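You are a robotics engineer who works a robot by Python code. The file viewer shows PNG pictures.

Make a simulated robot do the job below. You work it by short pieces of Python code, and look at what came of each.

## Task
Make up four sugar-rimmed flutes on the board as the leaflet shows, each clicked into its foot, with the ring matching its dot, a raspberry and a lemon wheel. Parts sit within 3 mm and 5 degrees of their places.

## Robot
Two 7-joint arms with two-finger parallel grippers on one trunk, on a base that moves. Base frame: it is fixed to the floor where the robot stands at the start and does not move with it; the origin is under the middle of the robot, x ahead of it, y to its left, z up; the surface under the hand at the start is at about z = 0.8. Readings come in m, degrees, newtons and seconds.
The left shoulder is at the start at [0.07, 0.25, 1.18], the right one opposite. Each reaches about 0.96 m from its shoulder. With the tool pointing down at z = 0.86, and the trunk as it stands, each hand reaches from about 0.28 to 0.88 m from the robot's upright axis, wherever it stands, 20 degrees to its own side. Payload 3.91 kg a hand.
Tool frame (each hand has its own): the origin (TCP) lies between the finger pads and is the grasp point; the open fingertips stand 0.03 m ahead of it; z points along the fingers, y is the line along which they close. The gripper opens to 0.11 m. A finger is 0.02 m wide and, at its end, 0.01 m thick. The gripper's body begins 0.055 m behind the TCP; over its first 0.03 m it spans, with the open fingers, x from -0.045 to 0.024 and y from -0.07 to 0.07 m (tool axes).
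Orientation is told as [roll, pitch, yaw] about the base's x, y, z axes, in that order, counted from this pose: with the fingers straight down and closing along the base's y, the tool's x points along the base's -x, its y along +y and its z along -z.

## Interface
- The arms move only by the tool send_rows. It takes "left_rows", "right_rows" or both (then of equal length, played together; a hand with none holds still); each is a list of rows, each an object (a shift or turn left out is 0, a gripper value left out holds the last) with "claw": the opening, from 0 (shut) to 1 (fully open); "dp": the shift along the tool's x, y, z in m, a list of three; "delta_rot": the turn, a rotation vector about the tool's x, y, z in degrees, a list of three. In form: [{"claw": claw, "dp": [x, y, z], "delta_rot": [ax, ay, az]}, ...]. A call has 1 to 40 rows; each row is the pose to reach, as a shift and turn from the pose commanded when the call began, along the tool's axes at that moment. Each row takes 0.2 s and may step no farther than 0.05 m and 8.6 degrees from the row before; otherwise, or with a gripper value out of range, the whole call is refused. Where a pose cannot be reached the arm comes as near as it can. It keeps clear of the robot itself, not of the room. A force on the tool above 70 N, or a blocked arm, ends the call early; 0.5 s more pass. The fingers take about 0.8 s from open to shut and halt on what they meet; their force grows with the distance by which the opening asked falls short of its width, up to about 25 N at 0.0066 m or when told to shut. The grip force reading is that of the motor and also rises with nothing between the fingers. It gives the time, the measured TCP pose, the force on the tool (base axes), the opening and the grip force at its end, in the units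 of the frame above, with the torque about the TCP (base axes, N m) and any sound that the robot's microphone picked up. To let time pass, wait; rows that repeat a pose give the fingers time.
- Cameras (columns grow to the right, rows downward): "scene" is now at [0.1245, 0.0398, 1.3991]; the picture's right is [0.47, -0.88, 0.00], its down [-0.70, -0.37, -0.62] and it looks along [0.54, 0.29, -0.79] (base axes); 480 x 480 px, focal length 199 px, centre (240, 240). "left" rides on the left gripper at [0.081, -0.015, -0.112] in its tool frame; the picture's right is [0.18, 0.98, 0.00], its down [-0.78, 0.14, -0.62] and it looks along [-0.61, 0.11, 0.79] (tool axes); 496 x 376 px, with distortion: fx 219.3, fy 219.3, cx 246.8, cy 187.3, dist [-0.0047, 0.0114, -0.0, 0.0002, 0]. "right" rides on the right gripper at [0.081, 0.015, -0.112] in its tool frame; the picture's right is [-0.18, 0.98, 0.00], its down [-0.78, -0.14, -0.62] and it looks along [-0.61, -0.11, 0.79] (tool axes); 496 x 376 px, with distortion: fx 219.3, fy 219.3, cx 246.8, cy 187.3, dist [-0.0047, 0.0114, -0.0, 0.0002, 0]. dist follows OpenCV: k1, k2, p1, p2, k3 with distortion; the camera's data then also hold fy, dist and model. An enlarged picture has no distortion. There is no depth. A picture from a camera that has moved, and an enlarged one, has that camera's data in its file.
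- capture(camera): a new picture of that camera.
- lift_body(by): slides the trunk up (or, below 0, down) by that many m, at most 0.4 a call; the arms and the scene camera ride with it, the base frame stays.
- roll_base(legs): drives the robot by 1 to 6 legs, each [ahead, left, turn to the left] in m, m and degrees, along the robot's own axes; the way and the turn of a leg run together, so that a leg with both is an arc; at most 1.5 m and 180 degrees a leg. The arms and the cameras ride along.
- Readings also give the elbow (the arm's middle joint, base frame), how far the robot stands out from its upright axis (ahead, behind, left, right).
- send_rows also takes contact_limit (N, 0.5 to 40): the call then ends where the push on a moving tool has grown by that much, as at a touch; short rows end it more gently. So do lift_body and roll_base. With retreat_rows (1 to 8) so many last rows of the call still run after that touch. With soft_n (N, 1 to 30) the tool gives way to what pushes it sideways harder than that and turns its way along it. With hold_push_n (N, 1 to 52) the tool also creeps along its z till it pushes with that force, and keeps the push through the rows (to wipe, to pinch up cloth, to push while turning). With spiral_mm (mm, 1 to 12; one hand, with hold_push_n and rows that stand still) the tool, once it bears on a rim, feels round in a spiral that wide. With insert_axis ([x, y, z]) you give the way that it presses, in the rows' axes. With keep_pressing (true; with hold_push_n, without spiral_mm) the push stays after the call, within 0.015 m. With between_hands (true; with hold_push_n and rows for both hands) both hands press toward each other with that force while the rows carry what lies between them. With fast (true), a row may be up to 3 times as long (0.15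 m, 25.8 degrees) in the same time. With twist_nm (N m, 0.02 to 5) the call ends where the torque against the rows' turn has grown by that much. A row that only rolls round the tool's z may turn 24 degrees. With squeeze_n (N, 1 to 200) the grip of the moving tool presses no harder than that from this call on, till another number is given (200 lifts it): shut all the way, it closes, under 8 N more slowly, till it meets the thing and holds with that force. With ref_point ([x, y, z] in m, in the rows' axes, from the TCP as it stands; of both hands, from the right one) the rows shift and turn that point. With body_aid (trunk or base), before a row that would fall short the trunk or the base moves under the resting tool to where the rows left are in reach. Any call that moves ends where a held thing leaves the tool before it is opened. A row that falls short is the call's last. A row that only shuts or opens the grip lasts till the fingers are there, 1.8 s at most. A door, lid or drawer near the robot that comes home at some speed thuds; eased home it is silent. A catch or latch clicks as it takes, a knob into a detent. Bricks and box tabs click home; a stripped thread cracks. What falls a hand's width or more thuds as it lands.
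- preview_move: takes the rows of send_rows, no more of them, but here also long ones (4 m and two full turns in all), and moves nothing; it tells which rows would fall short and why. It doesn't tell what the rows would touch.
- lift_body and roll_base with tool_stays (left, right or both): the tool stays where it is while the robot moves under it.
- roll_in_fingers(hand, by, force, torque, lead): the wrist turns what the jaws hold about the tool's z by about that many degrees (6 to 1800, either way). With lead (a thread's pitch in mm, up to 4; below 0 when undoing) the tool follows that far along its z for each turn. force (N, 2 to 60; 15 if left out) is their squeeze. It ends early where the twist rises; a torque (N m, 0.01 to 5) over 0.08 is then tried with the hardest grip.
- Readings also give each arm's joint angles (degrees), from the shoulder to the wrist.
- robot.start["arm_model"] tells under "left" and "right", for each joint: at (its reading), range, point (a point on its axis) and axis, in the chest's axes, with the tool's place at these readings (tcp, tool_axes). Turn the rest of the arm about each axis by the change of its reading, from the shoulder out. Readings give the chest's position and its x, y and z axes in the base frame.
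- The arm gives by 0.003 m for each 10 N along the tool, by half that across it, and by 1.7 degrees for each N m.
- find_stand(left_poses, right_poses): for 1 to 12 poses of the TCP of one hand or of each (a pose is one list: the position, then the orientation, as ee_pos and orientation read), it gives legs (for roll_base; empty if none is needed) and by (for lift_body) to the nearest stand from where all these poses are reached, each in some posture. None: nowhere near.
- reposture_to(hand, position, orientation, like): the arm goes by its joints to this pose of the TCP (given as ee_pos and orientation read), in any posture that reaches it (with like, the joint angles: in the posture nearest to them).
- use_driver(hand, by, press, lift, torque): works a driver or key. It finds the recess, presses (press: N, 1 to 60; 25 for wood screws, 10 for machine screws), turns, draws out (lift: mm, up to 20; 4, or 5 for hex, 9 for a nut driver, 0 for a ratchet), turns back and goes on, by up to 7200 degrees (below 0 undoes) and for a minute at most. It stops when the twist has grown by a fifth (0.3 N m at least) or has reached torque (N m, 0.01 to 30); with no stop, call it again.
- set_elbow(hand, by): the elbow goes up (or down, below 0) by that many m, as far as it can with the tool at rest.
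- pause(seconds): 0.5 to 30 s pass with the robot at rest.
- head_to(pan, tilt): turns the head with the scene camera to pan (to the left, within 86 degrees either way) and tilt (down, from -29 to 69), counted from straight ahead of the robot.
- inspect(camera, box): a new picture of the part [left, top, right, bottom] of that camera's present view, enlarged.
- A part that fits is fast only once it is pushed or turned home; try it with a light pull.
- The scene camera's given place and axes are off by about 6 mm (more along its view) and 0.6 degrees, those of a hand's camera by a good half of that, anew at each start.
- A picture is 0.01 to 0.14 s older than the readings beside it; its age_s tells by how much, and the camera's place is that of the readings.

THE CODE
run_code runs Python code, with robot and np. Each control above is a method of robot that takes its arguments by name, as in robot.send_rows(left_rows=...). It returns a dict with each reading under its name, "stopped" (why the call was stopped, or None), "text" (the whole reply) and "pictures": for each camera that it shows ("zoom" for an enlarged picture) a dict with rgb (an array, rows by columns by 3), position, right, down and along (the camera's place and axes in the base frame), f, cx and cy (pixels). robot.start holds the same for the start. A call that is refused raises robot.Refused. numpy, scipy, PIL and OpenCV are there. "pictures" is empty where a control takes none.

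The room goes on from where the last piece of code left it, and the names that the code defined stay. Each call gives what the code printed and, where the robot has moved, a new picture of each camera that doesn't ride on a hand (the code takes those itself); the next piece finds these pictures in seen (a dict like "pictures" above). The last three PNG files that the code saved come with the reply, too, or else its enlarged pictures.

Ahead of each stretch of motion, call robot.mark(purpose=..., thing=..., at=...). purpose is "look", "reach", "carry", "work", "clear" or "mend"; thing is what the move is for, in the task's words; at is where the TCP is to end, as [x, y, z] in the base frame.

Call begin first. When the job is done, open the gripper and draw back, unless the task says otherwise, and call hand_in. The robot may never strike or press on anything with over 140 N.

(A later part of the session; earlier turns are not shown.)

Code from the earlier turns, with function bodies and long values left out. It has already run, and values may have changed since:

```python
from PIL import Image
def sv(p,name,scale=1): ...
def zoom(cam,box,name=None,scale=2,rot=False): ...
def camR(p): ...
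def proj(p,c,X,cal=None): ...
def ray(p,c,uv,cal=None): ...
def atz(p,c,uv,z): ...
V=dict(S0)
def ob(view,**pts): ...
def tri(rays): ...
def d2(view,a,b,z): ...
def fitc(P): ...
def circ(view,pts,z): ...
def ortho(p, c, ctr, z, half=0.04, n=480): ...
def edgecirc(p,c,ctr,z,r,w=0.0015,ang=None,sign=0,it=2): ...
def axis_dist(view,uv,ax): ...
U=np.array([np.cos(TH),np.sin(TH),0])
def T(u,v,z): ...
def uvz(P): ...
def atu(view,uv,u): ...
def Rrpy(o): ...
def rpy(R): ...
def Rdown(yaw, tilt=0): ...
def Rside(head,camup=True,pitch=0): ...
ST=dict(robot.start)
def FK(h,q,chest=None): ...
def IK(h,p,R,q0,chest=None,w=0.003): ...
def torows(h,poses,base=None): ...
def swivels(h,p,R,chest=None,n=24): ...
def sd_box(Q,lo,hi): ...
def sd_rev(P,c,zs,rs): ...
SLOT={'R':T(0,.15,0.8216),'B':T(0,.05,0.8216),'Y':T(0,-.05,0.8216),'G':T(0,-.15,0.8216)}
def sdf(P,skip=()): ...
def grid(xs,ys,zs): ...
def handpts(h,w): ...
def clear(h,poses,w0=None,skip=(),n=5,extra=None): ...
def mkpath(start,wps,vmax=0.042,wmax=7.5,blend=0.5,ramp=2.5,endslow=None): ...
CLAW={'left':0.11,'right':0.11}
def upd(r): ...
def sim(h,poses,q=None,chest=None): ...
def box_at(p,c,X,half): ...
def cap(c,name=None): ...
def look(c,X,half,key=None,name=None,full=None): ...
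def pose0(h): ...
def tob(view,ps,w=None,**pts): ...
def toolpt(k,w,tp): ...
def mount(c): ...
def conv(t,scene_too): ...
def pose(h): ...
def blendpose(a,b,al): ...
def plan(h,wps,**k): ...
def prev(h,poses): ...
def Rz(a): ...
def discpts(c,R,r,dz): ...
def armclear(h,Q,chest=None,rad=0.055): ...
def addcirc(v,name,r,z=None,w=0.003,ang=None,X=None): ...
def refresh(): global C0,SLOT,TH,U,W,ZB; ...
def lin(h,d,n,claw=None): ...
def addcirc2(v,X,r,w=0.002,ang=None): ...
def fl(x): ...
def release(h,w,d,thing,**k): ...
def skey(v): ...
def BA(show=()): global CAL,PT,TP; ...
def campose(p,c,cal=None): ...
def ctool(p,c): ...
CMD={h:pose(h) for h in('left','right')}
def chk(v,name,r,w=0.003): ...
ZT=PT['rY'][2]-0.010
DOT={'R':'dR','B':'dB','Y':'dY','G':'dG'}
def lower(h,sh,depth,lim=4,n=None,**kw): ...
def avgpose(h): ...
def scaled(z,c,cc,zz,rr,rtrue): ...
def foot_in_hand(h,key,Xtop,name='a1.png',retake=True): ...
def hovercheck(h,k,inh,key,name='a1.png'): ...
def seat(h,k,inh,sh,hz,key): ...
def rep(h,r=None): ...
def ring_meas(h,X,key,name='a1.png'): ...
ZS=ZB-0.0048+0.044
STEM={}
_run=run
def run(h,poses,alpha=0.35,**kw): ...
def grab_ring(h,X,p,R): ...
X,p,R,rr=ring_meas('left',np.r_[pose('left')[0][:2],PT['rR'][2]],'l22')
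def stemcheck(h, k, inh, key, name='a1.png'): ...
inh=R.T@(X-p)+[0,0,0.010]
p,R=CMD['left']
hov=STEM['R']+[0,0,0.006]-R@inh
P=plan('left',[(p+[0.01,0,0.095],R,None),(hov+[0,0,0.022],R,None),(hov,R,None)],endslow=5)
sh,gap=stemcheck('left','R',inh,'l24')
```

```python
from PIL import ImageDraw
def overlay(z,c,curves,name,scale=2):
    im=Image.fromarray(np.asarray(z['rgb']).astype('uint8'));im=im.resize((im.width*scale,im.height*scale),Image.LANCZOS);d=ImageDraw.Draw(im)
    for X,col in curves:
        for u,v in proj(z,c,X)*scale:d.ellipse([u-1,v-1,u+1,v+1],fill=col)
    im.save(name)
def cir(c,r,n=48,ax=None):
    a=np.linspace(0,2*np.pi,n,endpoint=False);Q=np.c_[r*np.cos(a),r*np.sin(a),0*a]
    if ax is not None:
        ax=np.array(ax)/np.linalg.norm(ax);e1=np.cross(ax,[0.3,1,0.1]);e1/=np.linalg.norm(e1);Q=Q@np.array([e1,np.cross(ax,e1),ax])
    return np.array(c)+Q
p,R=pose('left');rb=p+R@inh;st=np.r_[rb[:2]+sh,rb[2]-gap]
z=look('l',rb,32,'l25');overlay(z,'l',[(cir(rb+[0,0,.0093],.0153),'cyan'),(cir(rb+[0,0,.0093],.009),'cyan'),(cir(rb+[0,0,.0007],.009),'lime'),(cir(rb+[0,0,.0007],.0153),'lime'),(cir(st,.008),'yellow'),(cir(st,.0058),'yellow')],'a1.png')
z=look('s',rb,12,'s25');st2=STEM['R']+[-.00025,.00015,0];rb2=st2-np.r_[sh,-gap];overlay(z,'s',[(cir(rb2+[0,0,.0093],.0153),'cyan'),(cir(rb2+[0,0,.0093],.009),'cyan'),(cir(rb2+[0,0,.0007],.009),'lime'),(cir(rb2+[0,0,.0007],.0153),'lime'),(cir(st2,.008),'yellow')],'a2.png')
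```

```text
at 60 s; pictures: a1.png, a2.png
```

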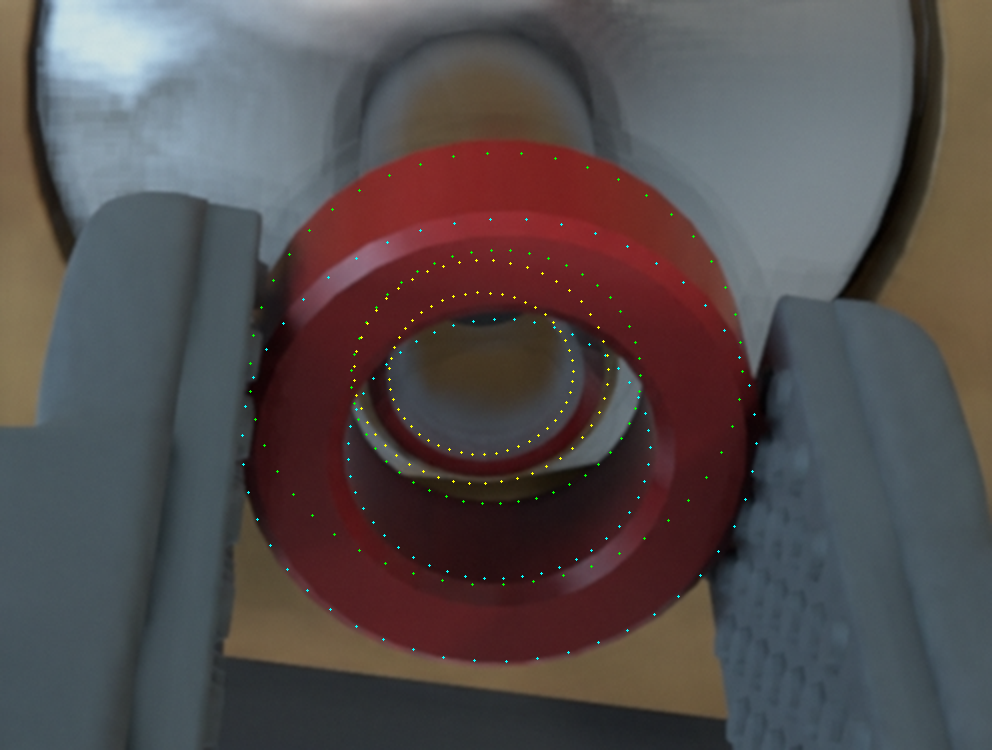

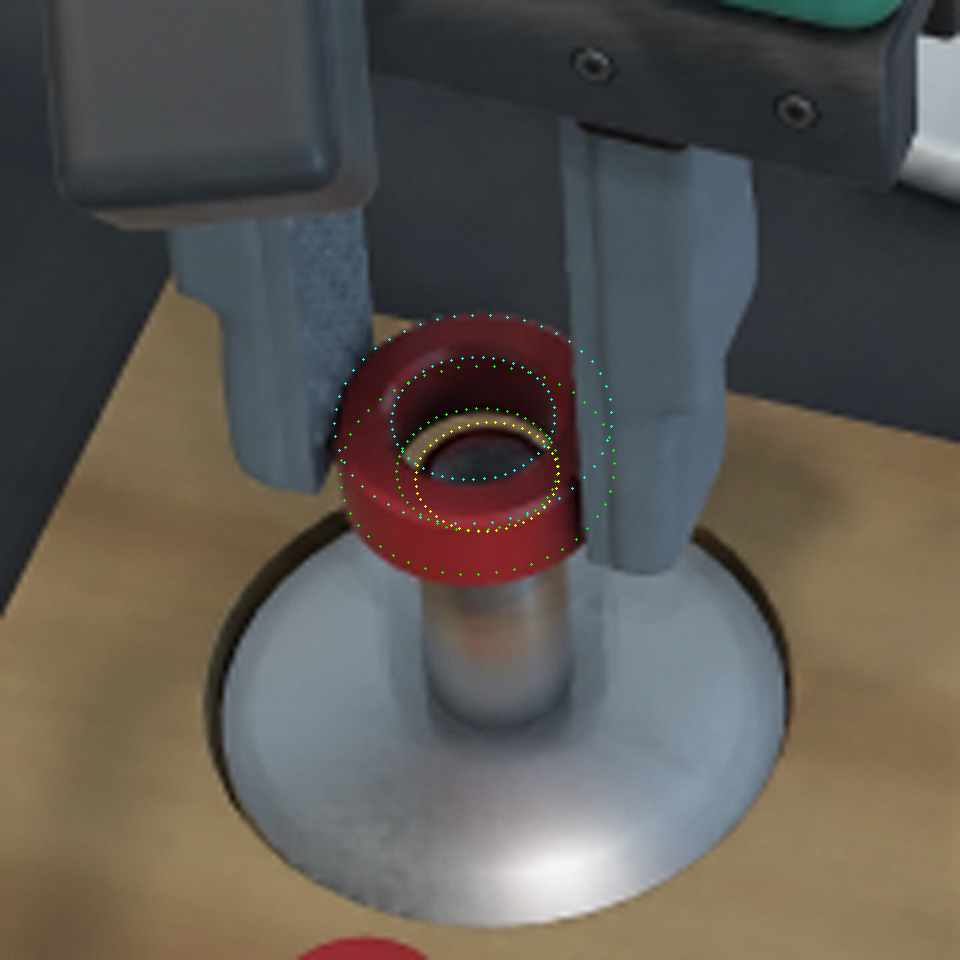

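```python
def lower2(h,sh,depth,lim=4,up=0.0,step=0.0045,**kw):
    p,R=CMD[h];n=max(2,int(np.ceil(depth/step)));q=p+np.r_[sh,up]
    P=[(q,R,None)]+[(q-[0,0,(depth+up)*(i+1)/n],R,None) for i in range(n)]
    return run(h,P,contact_limit=lim,**kw)
r=lower2('left',[0.0011,-0.0004],gap+0.042,lim=5,up=0.0005)
sh,gap=stemcheck('left','R',inh,'l24')
z=look('s',STEM['R'],20,'s24','a2.png')
```

```text
err mm [ 0.7 -0.6 -0.1] deg [-0.05  0.03 -0.01]
left t 61.6 cmd [0.4872 0.525  0.8944] [0.  0.1 9.9] F [-0.5, -1.1, 1.0] open 0.03 grip 13.4 q [ 54.  55. -59. 114.  72. -98.  63.] elb [0.2442, 0.8083, 1.0434]
STOPPED stopped in row 3 (left hand): the force on the tool changed by as much as was asked; the commanded pose now lies on the row's line, as far along as the tool got
dot [0.4386 0.5178 0.8219] 0.01042 0.0 89 target [0.4858 0.5256] stem [0.486  0.5254 0.8616] part [0.4875 0.5254 0.8624] shift mm [-1.69  0.23] gap 1.3
at 62 s; pictures: scene, a1.png, a2.png
```

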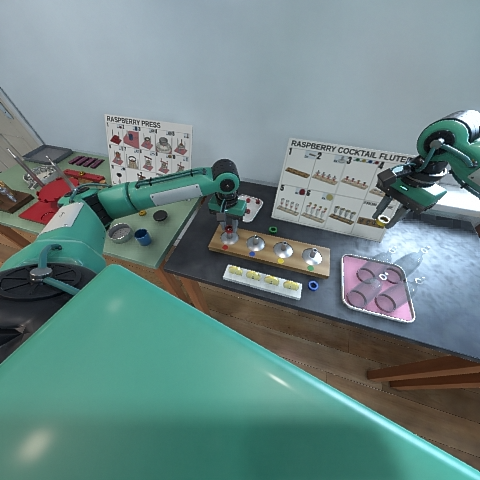

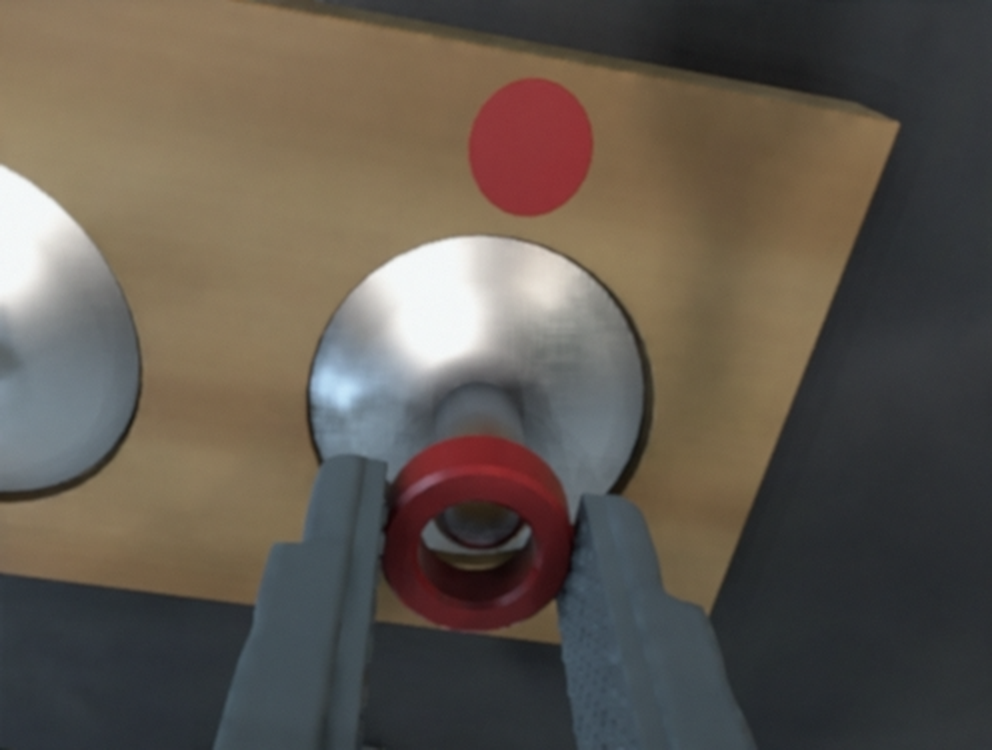

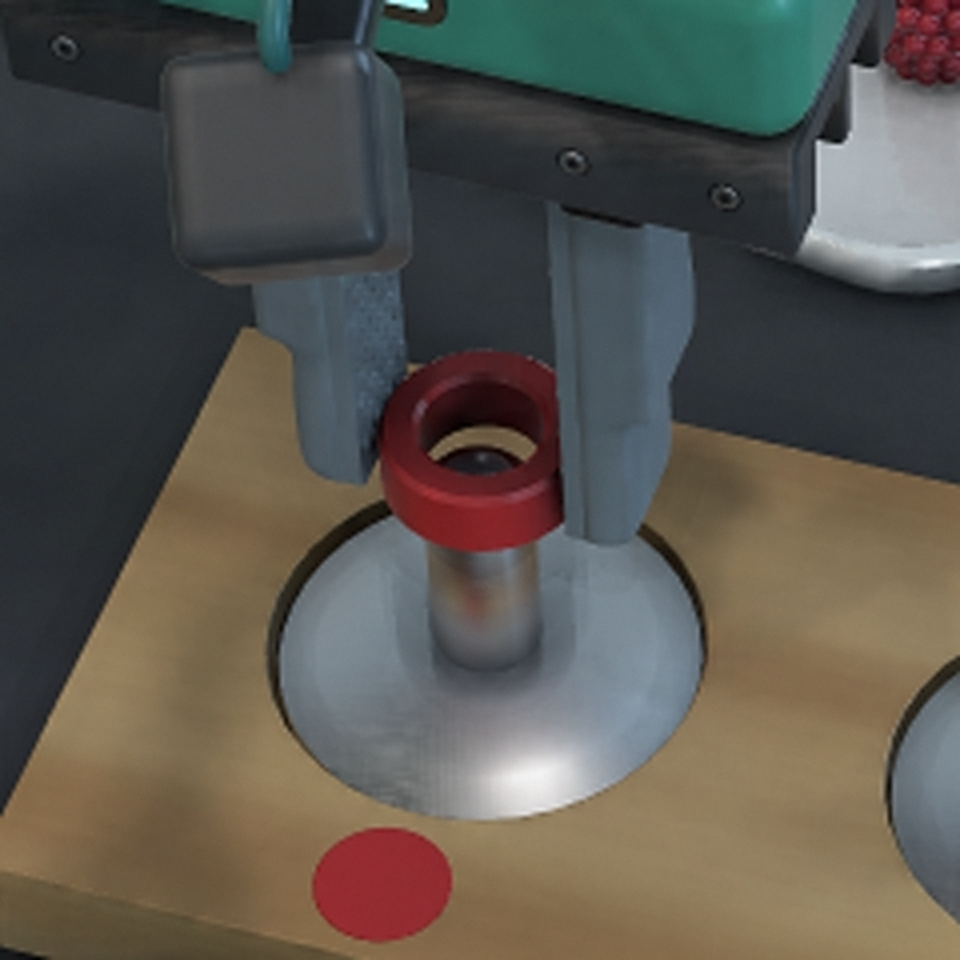

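```python
def push(h,n,force,claw=None,**kw):
    c0=CMD[h];a=avgpose(h);rows=[{'dp':[0,0,0]} if claw is None else {'dp':[0,0,0],'claw':claw} for _ in range(n)]
    r=robot.send_rows(**{h+'_rows':rows},hold_push_n=force,**kw);upd(r)
    t=avgpose(h);CMD[h]=(t[0],blendpose(c0,t,0.3)[1]);print('moved mm',((t[0]-a[0])*1000).round(1));rep(h,r);return r
robot.mark(purpose='work',thing='red ring down the stem',at=fl(CMD['left'][0]-[0,0,0.038]))
r=push('left',3,5,spiral_mm=3,squeeze_n=25);print(r['text'])
sh,gap=stemcheck('left','R',inh,'l24')
z=look('s',STEM['R'],20,'s24','a2.png')
```

```text
moved mm [ -0.2   2.4 -34.9]
left t 68.0 cmd [0.4874 0.527  0.8594] [0.  0.1 9.9] F [0.4, 0.4, 0.3] open 0.0297 grip 24.1 q [ 51.  55. -61. 113.  69. -94.  61.] elb [0.2407, 0.8035, 1.0311]
STOPPED stopped in row 3 (left hand): it sank and bears again, or is held from two sides; the commanded pose is now the measured one
   left_mean force : [-0.17, 0.11, 1.44]
   right_mean force : [0.06, -0.06, -0.05]
   the left tool went since the first touch : [0.0009, 0.0008, -0.0346]
time_s: 68.0
left_ee_pos: [0.4875, 0.5272, 0.8604]
left_orientation: [0.0, 0.1, 9.8]
left_wrist_force: [0.4, 0.4, 0.3]
left_mean force: [-0.17, 0.11, 1.44]
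left_ft_torque: [-0.02, 0.01, -0.04]
left_opening: 0.0297
left_grip_force: 24.1
left_joint angles: [50.8, 55.1, -60.6, 112.6, 68.6, -94.1, 61.3]
left_elbow: [0.2407, 0.8035, 1.0311]
right_ee_pos: [0.5871, 0.1118, 1.044]
right_orientation: [-0.5, 0.0, -35.2]
right_wrist_force: [0.4, -0.4, -0.3]
right_mean force: [0.06, -0.06, -0.05]
right_ft_torque: [-0.01, 0.01, -0.01]
right_opening: 0.0296
right_grip_force: 14.2
right_joint angles: [87.0, 30.1, -77.1, 92.7, -92.3, 101.7, -83.2]
right_elbow: [0.3931, -0.1983, 1.1645]
left joints allow a turn about the tool's z of: [230.0, -120.0]
the left tool went since the first touch: [0.0009, 0.0008, -0.0346]
trunk travel left (down, up): [-0.613, 0.327]
robot x, y, heading: [-0.0264, 0.2342, -0.5]
stands out: [0.67, 0.29, 0.652, 0.511]
chest position: [-0.0251, 0.2382, 1.1778]
chest axes: [[1.0, -0.0069, -0.004], [0.0069, 1.0, -0.0007], [0.004, 0.0006, 1.0]]
head pan, tilt: [28.0, 51.8]
stopped in row 3 (left hand): it sank and bears again, or is held from two sides; the commanded pose is now the measured one
dot [0.4378 0.5173 0.8214] 0.01038 0.02 75 target [0.4849 0.5251] stem [0.486  0.5254 0.8616] part [0.4869 0.5268 0.8269] shift mm [-1.97 -1.63] gap -33.7
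at 68 s; pictures: scene, a1.png, a2.png
```

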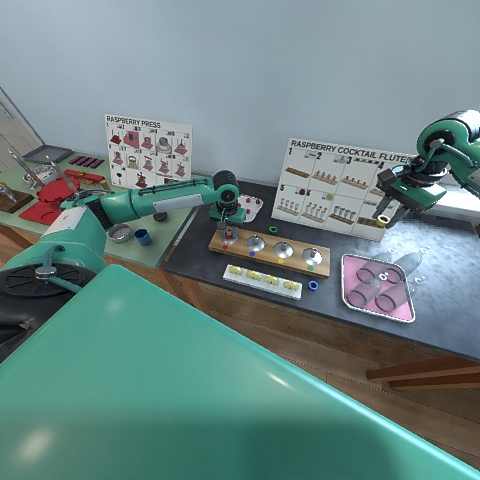

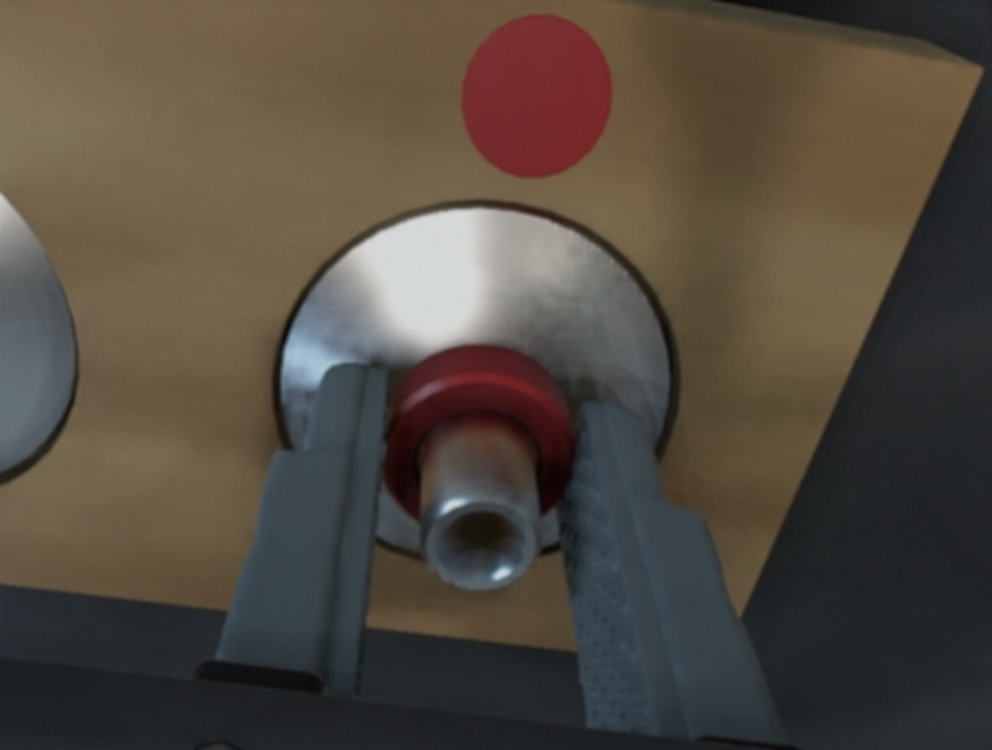

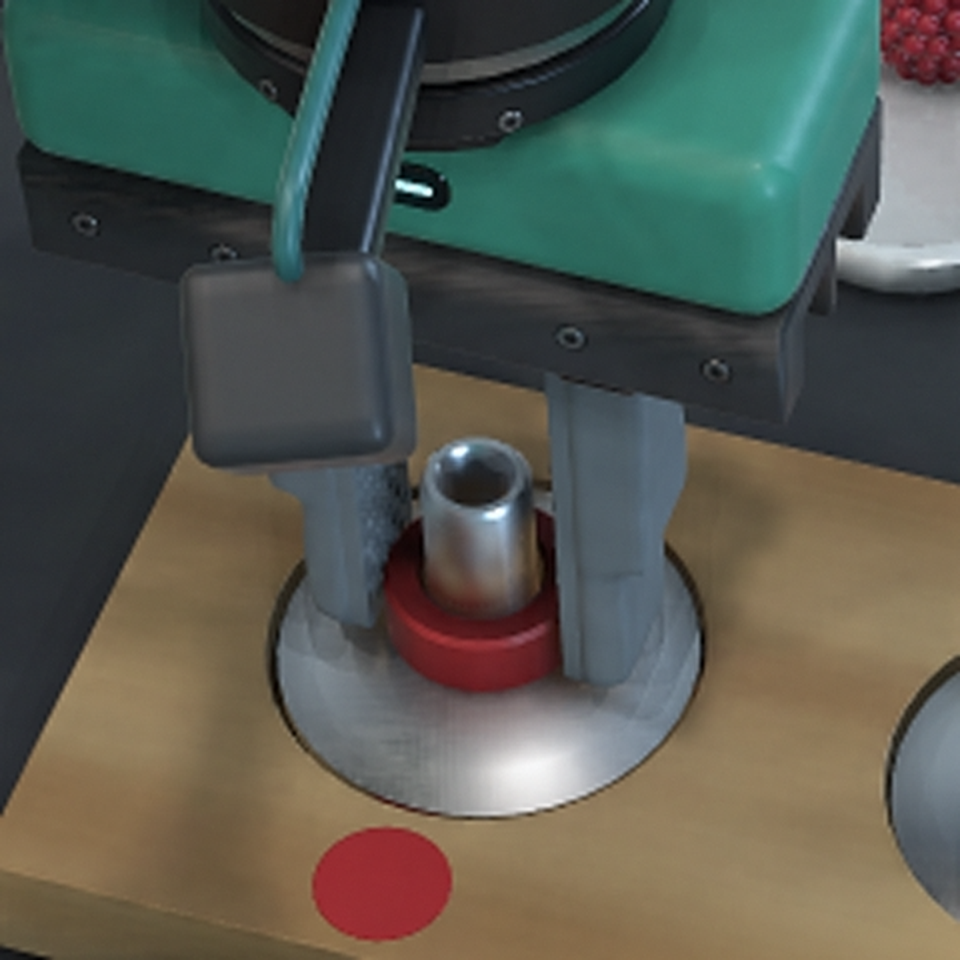

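```python
p,R=CMD['left'];pk=T(0.07,0.275,0.96)
robot.mark(purpose='clear',thing='red ring',at=fl(pk))
P=[(p,R,0.042)]+mkpath((p,R,0.042),[(p+[0,0,0.075],R,0.042),(pk,R,0.042)]);print(clear('left',P[3:]))
r=run('left',P)
CMD['right']=blendpose(CMD['right'],avgpose('right'),0.5)
# ring in the right hand
z=V['r9'];p0,R0r=ctool(z,'r');X=np.r_[p0[:2],PT['rY'][2]];t,_=campose(z,'r');a0=np.degrees(np.arctan2(X[1]-t[1],X[0]-t[0]))
co=edgecirc(z,'r',X+[0.0015,-0.001,0],X[2]-0.0007,0.0153,w=0.002,ang=a0+np.arange(-65,66,3),it=3);ci=edgecirc(z,'r',co[0],X[2]-0.0007,0.009,w=0.0012,ang=a0+180+np.arange(-60,61,4));print(co,ci)
inh=R0r.T@(np.r_[0.5*(co[0]+ci[0]),X[2]-0.0105]-p0);print(inh)
p,R=CMD['right'];Rp=Rz(25)@R0r;hov=STEM['Y']+[0,0,0.006]-Rp@inh
P=plan('right',[(hov+[0.005,-0.02,0.11],Rp,None),(hov,Rp,None)],endslow=5);Q,E=sim('right',P);print(len(P),clear('right',P),Q[-1].round(),armclear('right',Q),prev('right',P))
```

```text
[(('tip', 'sR'), 42, 0), (('fing', 'sR'), 69, 0), (('tip', 'board'), 82, 0), (('tip', 'sB'), 92, 0), (('fing', 'sB'), 103, 0)]
err mm [-1.4  2.2 -1.2] deg [-0.1   0.05 -0.02]
left t 70.2 cmd [0.531  0.6633 0.9596] [-0.   0.1  9.9] F [-0.2, -0.3, 0.0] open 0.0419 grip 0.2 q [  58.   65.  -52.  102.   79. -100.   42.] elb [0.209, 0.8388, 1.091]
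(array([ 0.6195, -0.124 ]), np.float64(0.015507799639378378), np.float64(6.868269265211748e-05), 44) (array([ 0.6191, -0.1237]), np.float64(0.009100685575113471), np.float64(2.827910767459218e-05), 31)
[-0.0024 -0.0002  0.033 ]
11 [(('tip', 'sY'), 9, 10), (('fing', 'sY'), 36, 10), (('tip', 'board'), 49, 10), (('tip', 'table'), 71, 10), (('tip', 'fC'), 72, 0)] [  78.    4.  -88.   84. -102.   91.  -91.] (np.float64(0.071), 'fA', 10) every row is in reach
at 70 s; pictures: scene
```

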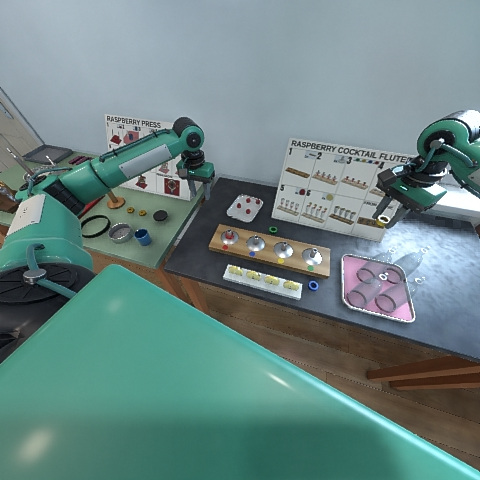

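```python
robot.mark(purpose='carry',thing='yellow ring onto the stem at the yellow dot',at=fl(hov-[0,0,0.041]))
r=run('right',P+[P[-1]])
sh,gap=stemcheck('right','Y',inh,'r26')
def ringview(h,inh,sh,gap,name='a2.png'):
    p,R=pose(h);rb=p+R@inh;st=np.r_[rb[:2]+sh,rb[2]-gap]
    z=look(h[0],rb,32);overlay(z,h[0],[(cir(rb+[0,0,.0098],.0153),'cyan'),(cir(rb+[0,0,.0098],.009),'cyan'),(cir(rb+[0,0,.0007],.009),'lime'),(cir(rb+[0,0,.0007],.0153),'lime'),(cir(st,.008),'magenta'),(cir(st,.0058),'magenta')],name)
ringview('right',inh,sh,gap)
```

```text
err mm [ 1.4 -1.2 -0.9] deg [ 0.23 -0.01 -0.13]
right t 73.0 cmd [0.5223 0.3307 0.9002] [-0.3 -0.1 -9.9] F [0.2, -0.7, -0.3] open 0.0296 grip 14.7 q [  78.    5.  -88.   85. -102.   90.  -91.] elb [0.4303, -0.031, 1.0967]
dot [0.477  0.3201 0.8212] 0.01039 0.0 87 target [0.5248 0.3293] stem [0.5241 0.3303 0.8616] part [0.5265 0.3295 0.8666] shift mm [-1.69 -0.2 ] gap 6.2
at 73 s; pictures: scene, a1.png, a2.png
```

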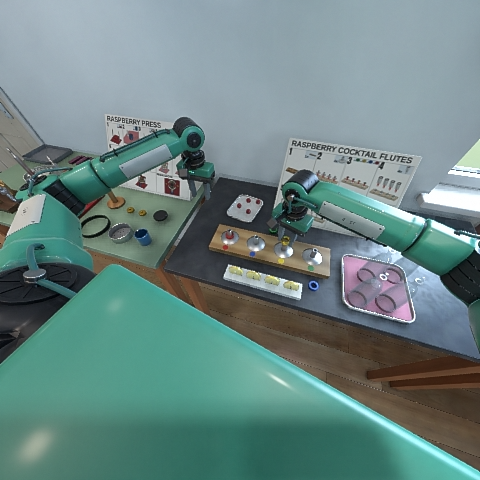

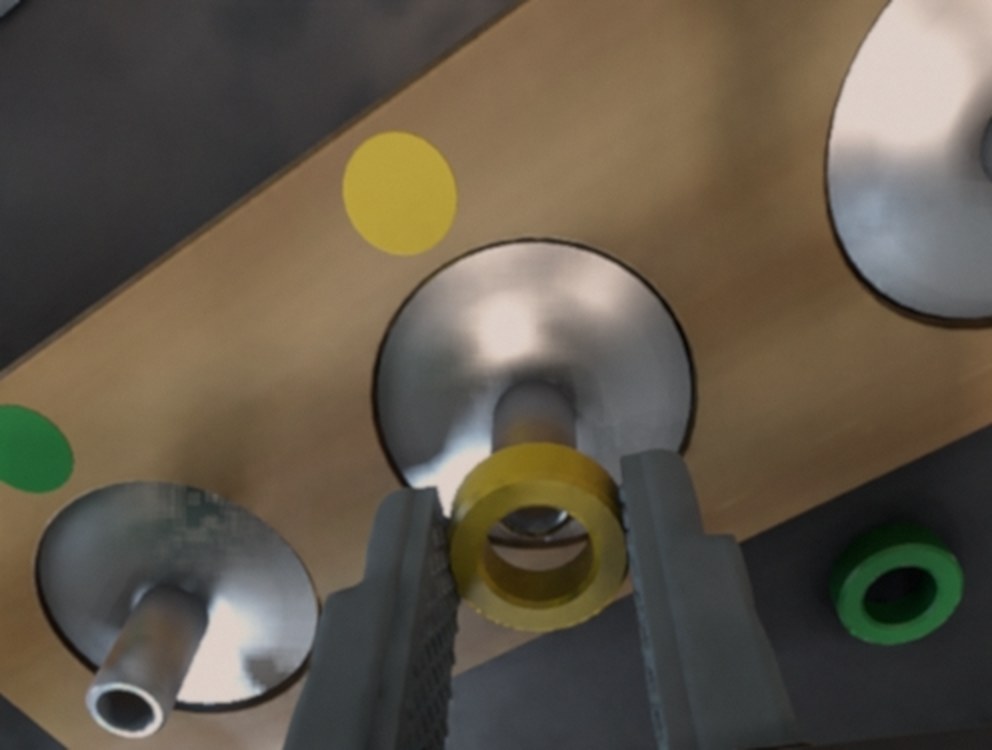

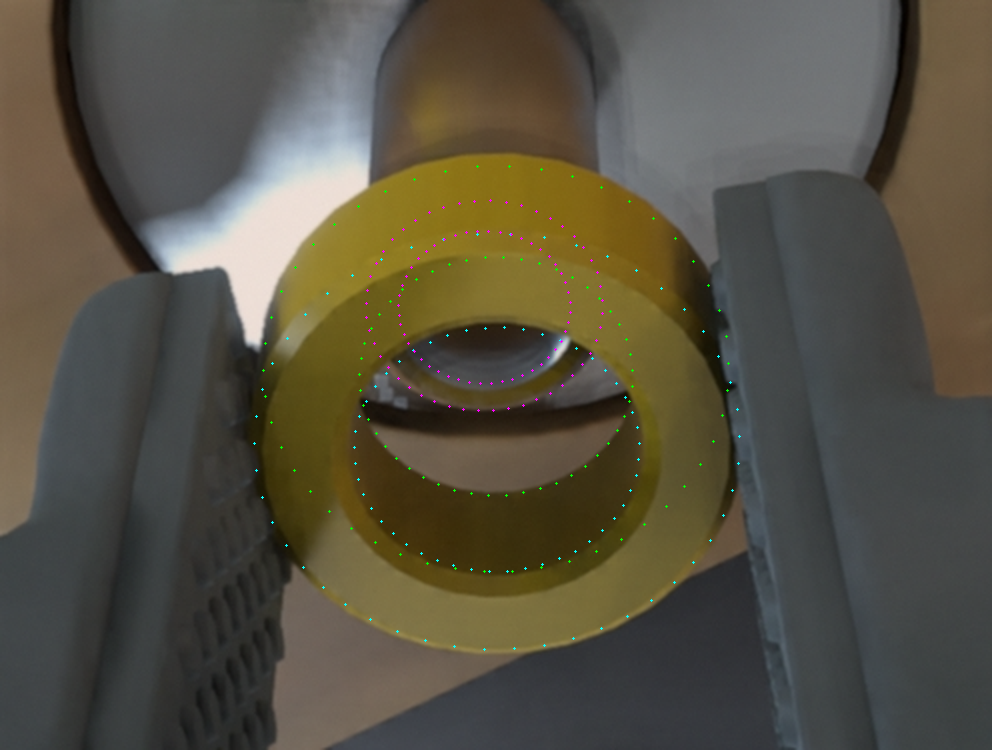

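```python
def ring_down(h,k,inh,sh,gap,gain=0.75):
    r=lower2(h,np.array(sh)*gain,gap+0.040,lim=5)
    sh,gap=stemcheck(h,k,inh,h[0]+'27')
    if gap>-0.028:
        print('caught');robot.mark(purpose='work',thing='ring down the stem',at=fl(CMD[h][0]-[0,0,0.035]))
        r=push(h,3,5,spiral_mm=3,squeeze_n=25);sh,gap=stemcheck(h,k,inh,h[0]+'27')
    z=look('s',STEM[k],20,None,'a2.png');return gap
gap=ring_down('right','Y',inh,sh,gap)
```

```text
err mm [0.2 1.4 0. ] deg [ 0.16  0.02 -0.07]
right t 76.1 cmd [0.5211 0.331  0.8597] [-0.3 -0.  -9.9] F [-0.5, -0.4, -0.2] open 0.0296 grip 14.4 q [  75.    5.  -90.   83. -105.   87.  -91.] elb [0.4286, -0.026, 1.0758]
STOPPED stopped in row 12 (right hand): the force on the tool changed by as much as was asked; the commanded pose now lies on the row's line, as far along as the tool got
dot [0.4755 0.3204 0.8224] 0.01045 0.0 88 target [0.5233 0.3296] stem [0.5241 0.3303 0.8616] part [0.523  0.3311 0.8267] shift mm [ 0.33 -1.48] gap -34.9
at 76 s; pictures: scene, a1.png, a2.png
```

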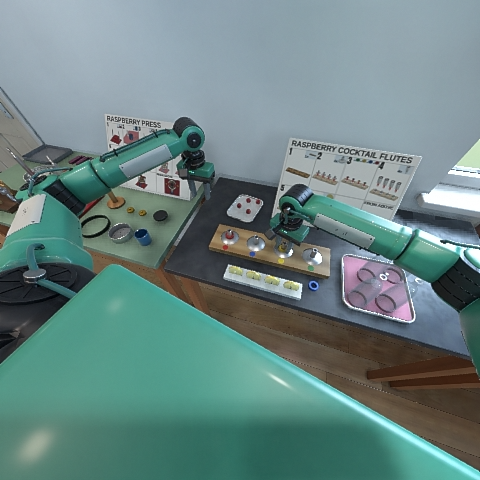

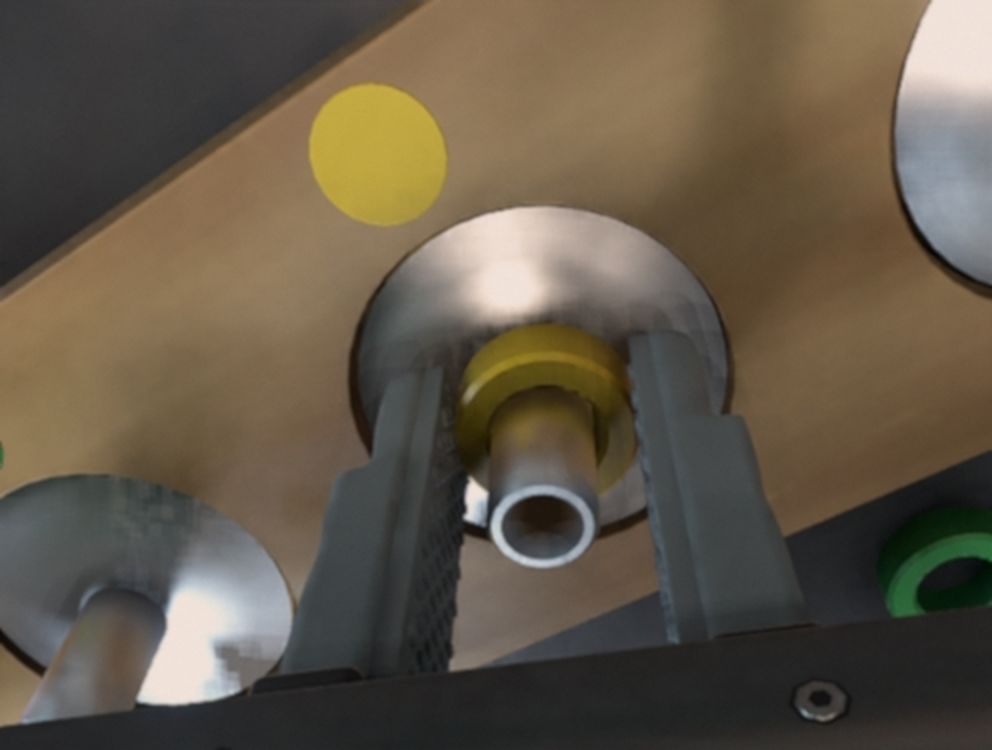

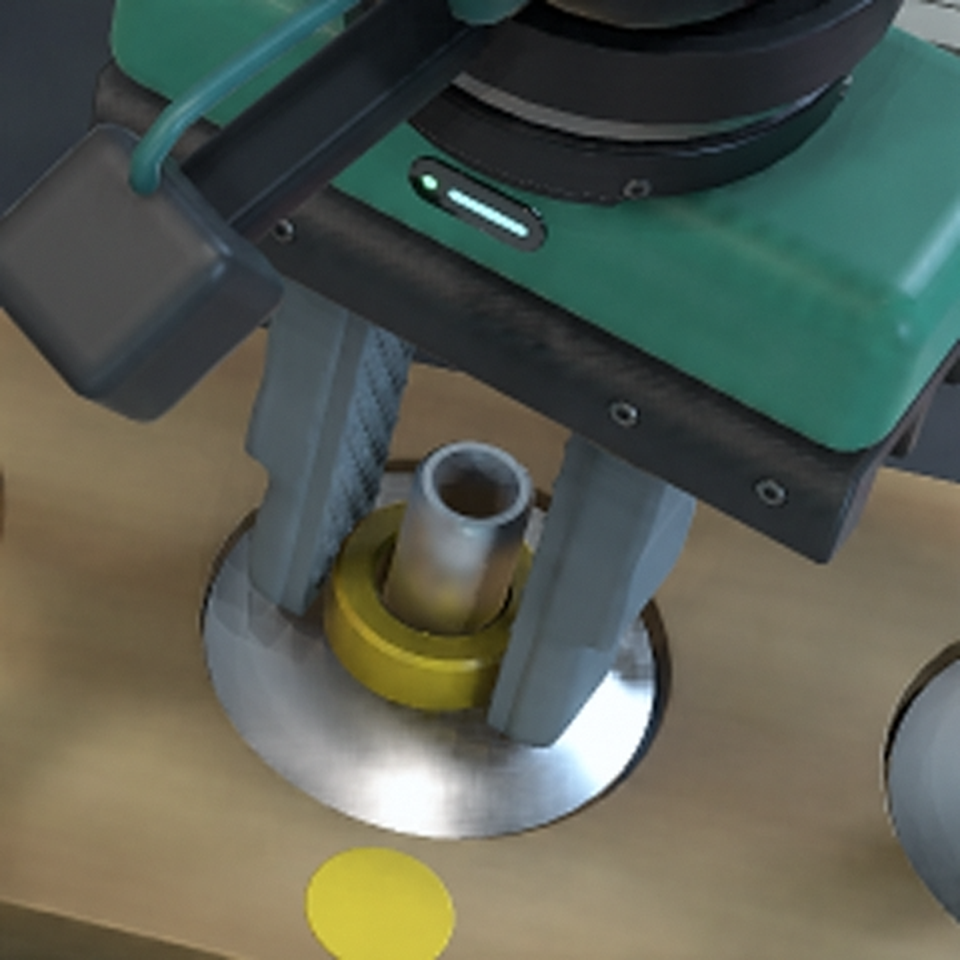

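```python
r=release('right',0.044,np.array([0,0,0.06]),'yellow ring')
Rg=Rdown(-5,0);g=np.r_[PT['rG'][:2],ZT+0.0328]
P=plan('right',[(g+[-0.005,-0.005,0.085],Rg,0.046),(g+[0,0,0.016],Rg,0.046)],endslow=4,ramp=1.5);Q,E=sim('right',P);print(len(P),clear('right',P),Q[-1].round(),armclear('right',Q),prev('right',P))
robot.mark(purpose='reach',thing='green ring',at=fl(g))
r=run('right',P)
X,p,R,rr=ring_meas('right',PT['rG'],'r28');print(PT['rG'],p,ST['right_ee_pos'])
```

```text
err mm [ 0.7 -1.8 -1.3] deg [ 0.08  0.05 -0.1 ]
right t 77.7 cmd [0.5213 0.3304 0.9193] [ -0.2  -0.  -10. ] F [-0.7, 0.2, -0.6] open 0.0442 grip 0.0 q [  80.    5.  -87.   86. -101.   91.  -90.] elb [0.4308, -0.0307, 1.1069]
6 [(('tip', 'table'), 19, 5), (('tip', 'board'), 26, 4), (('tip', 'sY'), 28, 0), (('fing', 'board'), 34, 5), (('fing', 'dish'), 37, 5)] [  76.  -12.  -90.   50. -103.   84. -113.] (np.float64(0.067), 'fA', 5) every row is in reach
err mm [-1.   1.7 -0.3] deg [-0.11 -0.1   0.12]
right t 79.6 cmd [0.6081 0.4    0.8483] [-0. -0. -5.] F [0.2, -0.2, -1.1] open 0.0454 grip 0.1 q [  76.  -11.  -90.   51. -102.   83. -113.] elb [0.4165, 0.0817, 1.0864]
ring [0.6073 0.3985] 0.01553 0.05 51 inner (array([0.6068, 0.3986]), np.float64(0.008992477881589368), np.float64(6.9743045314636e-05), 31) in tool [-0.0007 -0.0017  0.0385]
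[0.6084 0.3994 0.8095] [0.6067 0.4004 0.848 ] [0.6082, 0.4018, 0.8482]
at 80 s; pictures: scene, a1.png
```

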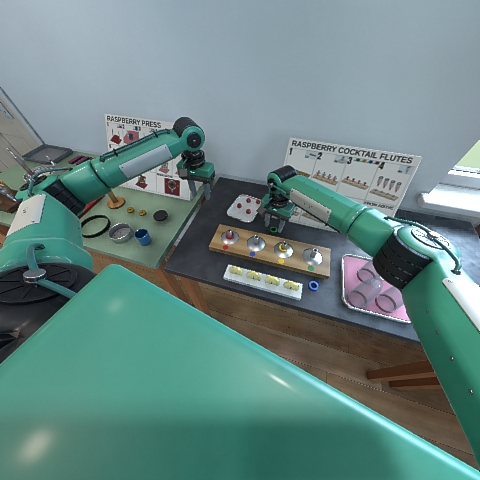

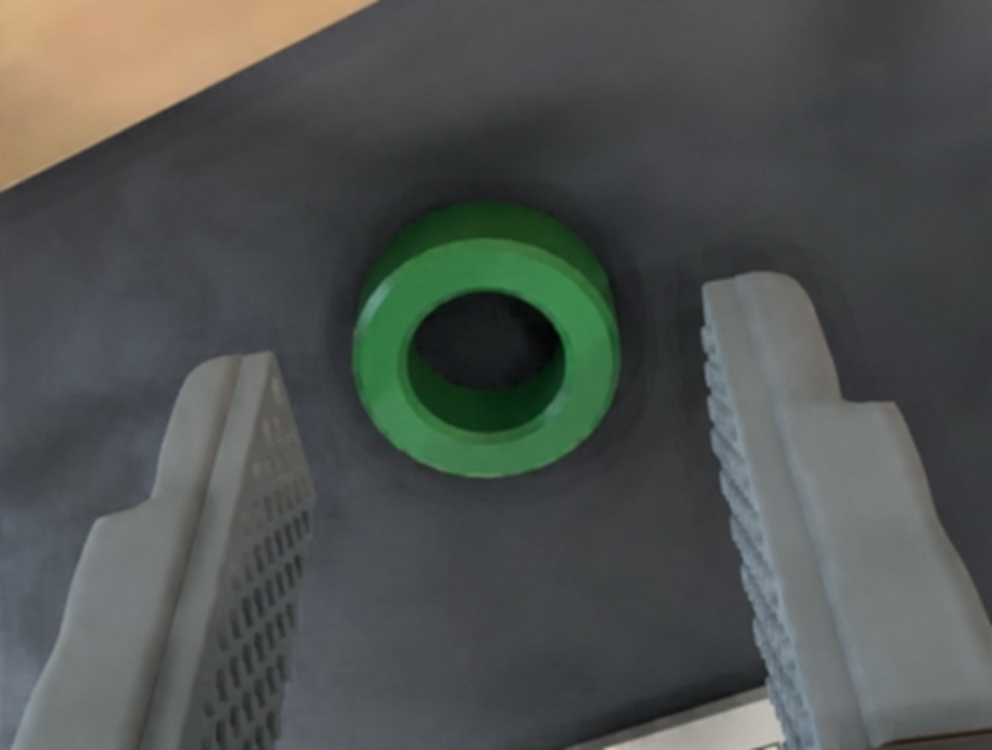

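```python
def ring_in_hand(h,key):
    z=look(h[0],np.r_[pose(h)[0][:2],PT['rG'][2]],55,key,'a3.png');p0,R0r=ctool(z,h[0]);za=avgpose(h)[0][2]
    X=np.r_[p0[:2],PT['rG'][2]+p0[2]-za];t,_=campose(z,h[0]);a0=np.degrees(np.arctan2(X[1]-t[1],X[0]-t[0]))
    co=edgecirc(z,h[0],X,X[2]-0.0007,0.0153,w=0.003,ang=a0+np.arange(-60,61,3),it=3);ci=edgecirc(z,h[0],co[0],X[2]-0.0007,0.009,w=0.0012,ang=a0+180+np.arange(-60,61,4));print(co,ci)
    inh=R0r.T@(np.r_[0.5*(co[0]+ci[0]),X[2]-0.0105]-p0);print('in hand',inh);return inh,R0r
r=grab_ring('right',X,p,R)
inh,Rgr=ring_in_hand('right','r29')
assert 0.028<ST['right_opening']<0.032
p,R=CMD['right'];Rp=R;hov=STEM['G']+[0,0,0.007]-Rp@inh
P=plan('right',[(p+[0,-0.005,0.095],R,None),(hov+[0.003,0.005,0.027],Rp,None),(hov,Rp,None)],endslow=5);Q,E=sim('right',P);print(len(P),clear('right',P,skip=('table',)),Q[-1].round(),armclear('right',Q),prev('right',P))
robot.mark(purpose='carry',thing='green ring onto the stem at the green dot',at=fl(hov-[0,0,0.041]))
r=run('right',P)
sh,gap=stemcheck('right','G',inh,'r30');ringview('right',inh,sh,gap)
```

```text
move [ 0.0006 -0.0018 -0.016 ]
err mm [ 1.  -1.2 -0.5] deg [-0.28  0.22  0.16]
right t 81.3 cmd [0.6088 0.3982 0.832 ] [-0.2  0.  -4.9] F [-0.2, 0.2, 0.5] open 0.0303 grip 13.5 q [  75.  -12.  -91.   49. -103.   82. -114.] elb [0.4134, 0.0823, 1.0801]
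(array([0.6095, 0.3974]), np.float64(0.015595027983586397), np.float64(0.0005107173078289432), 41) (array([0.609 , 0.3975]), np.float64(0.009073642697948013), np.float64(0.00010971567039068974), 31)
in hand [ 0.0007 -0.0002  0.0327]
10 [(('tip', 'sG'), 10, 9), (('tip', 'board'), 32, 0), (('fing', 'board'), 36, 0), (('fing', 'sG'), 37, 9), (('tip', 'sY'), 52, 4)] [  79.   18.  -88.   92. -101.   89. -102.] (np.float64(0.066), 'fA', 0) every row is in reach
err mm [-0.4 -0.7 -0.5] deg [-0.16  0.17  0.05]
right t 83.8 cmd [0.5419 0.2315 0.9011] [-0.2  0.1 -4.9] F [-0.6, 0.1, 0.9] open 0.0303 grip 13.5 q [  79.   18.  -88.   92. -101.   89. -101.] elb [0.4162, -0.1185, 1.103]
dot [0.4952 0.2217 0.8219] 0.01042 0.0 85 target [0.5416 0.2303] stem [0.5414 0.2315 0.8616] part [0.5413 0.2302 0.8686] shift mm [0.22 0.14] gap 7.5
at 84 s; pictures: scene, a3.png, a1.png, a2.png
```

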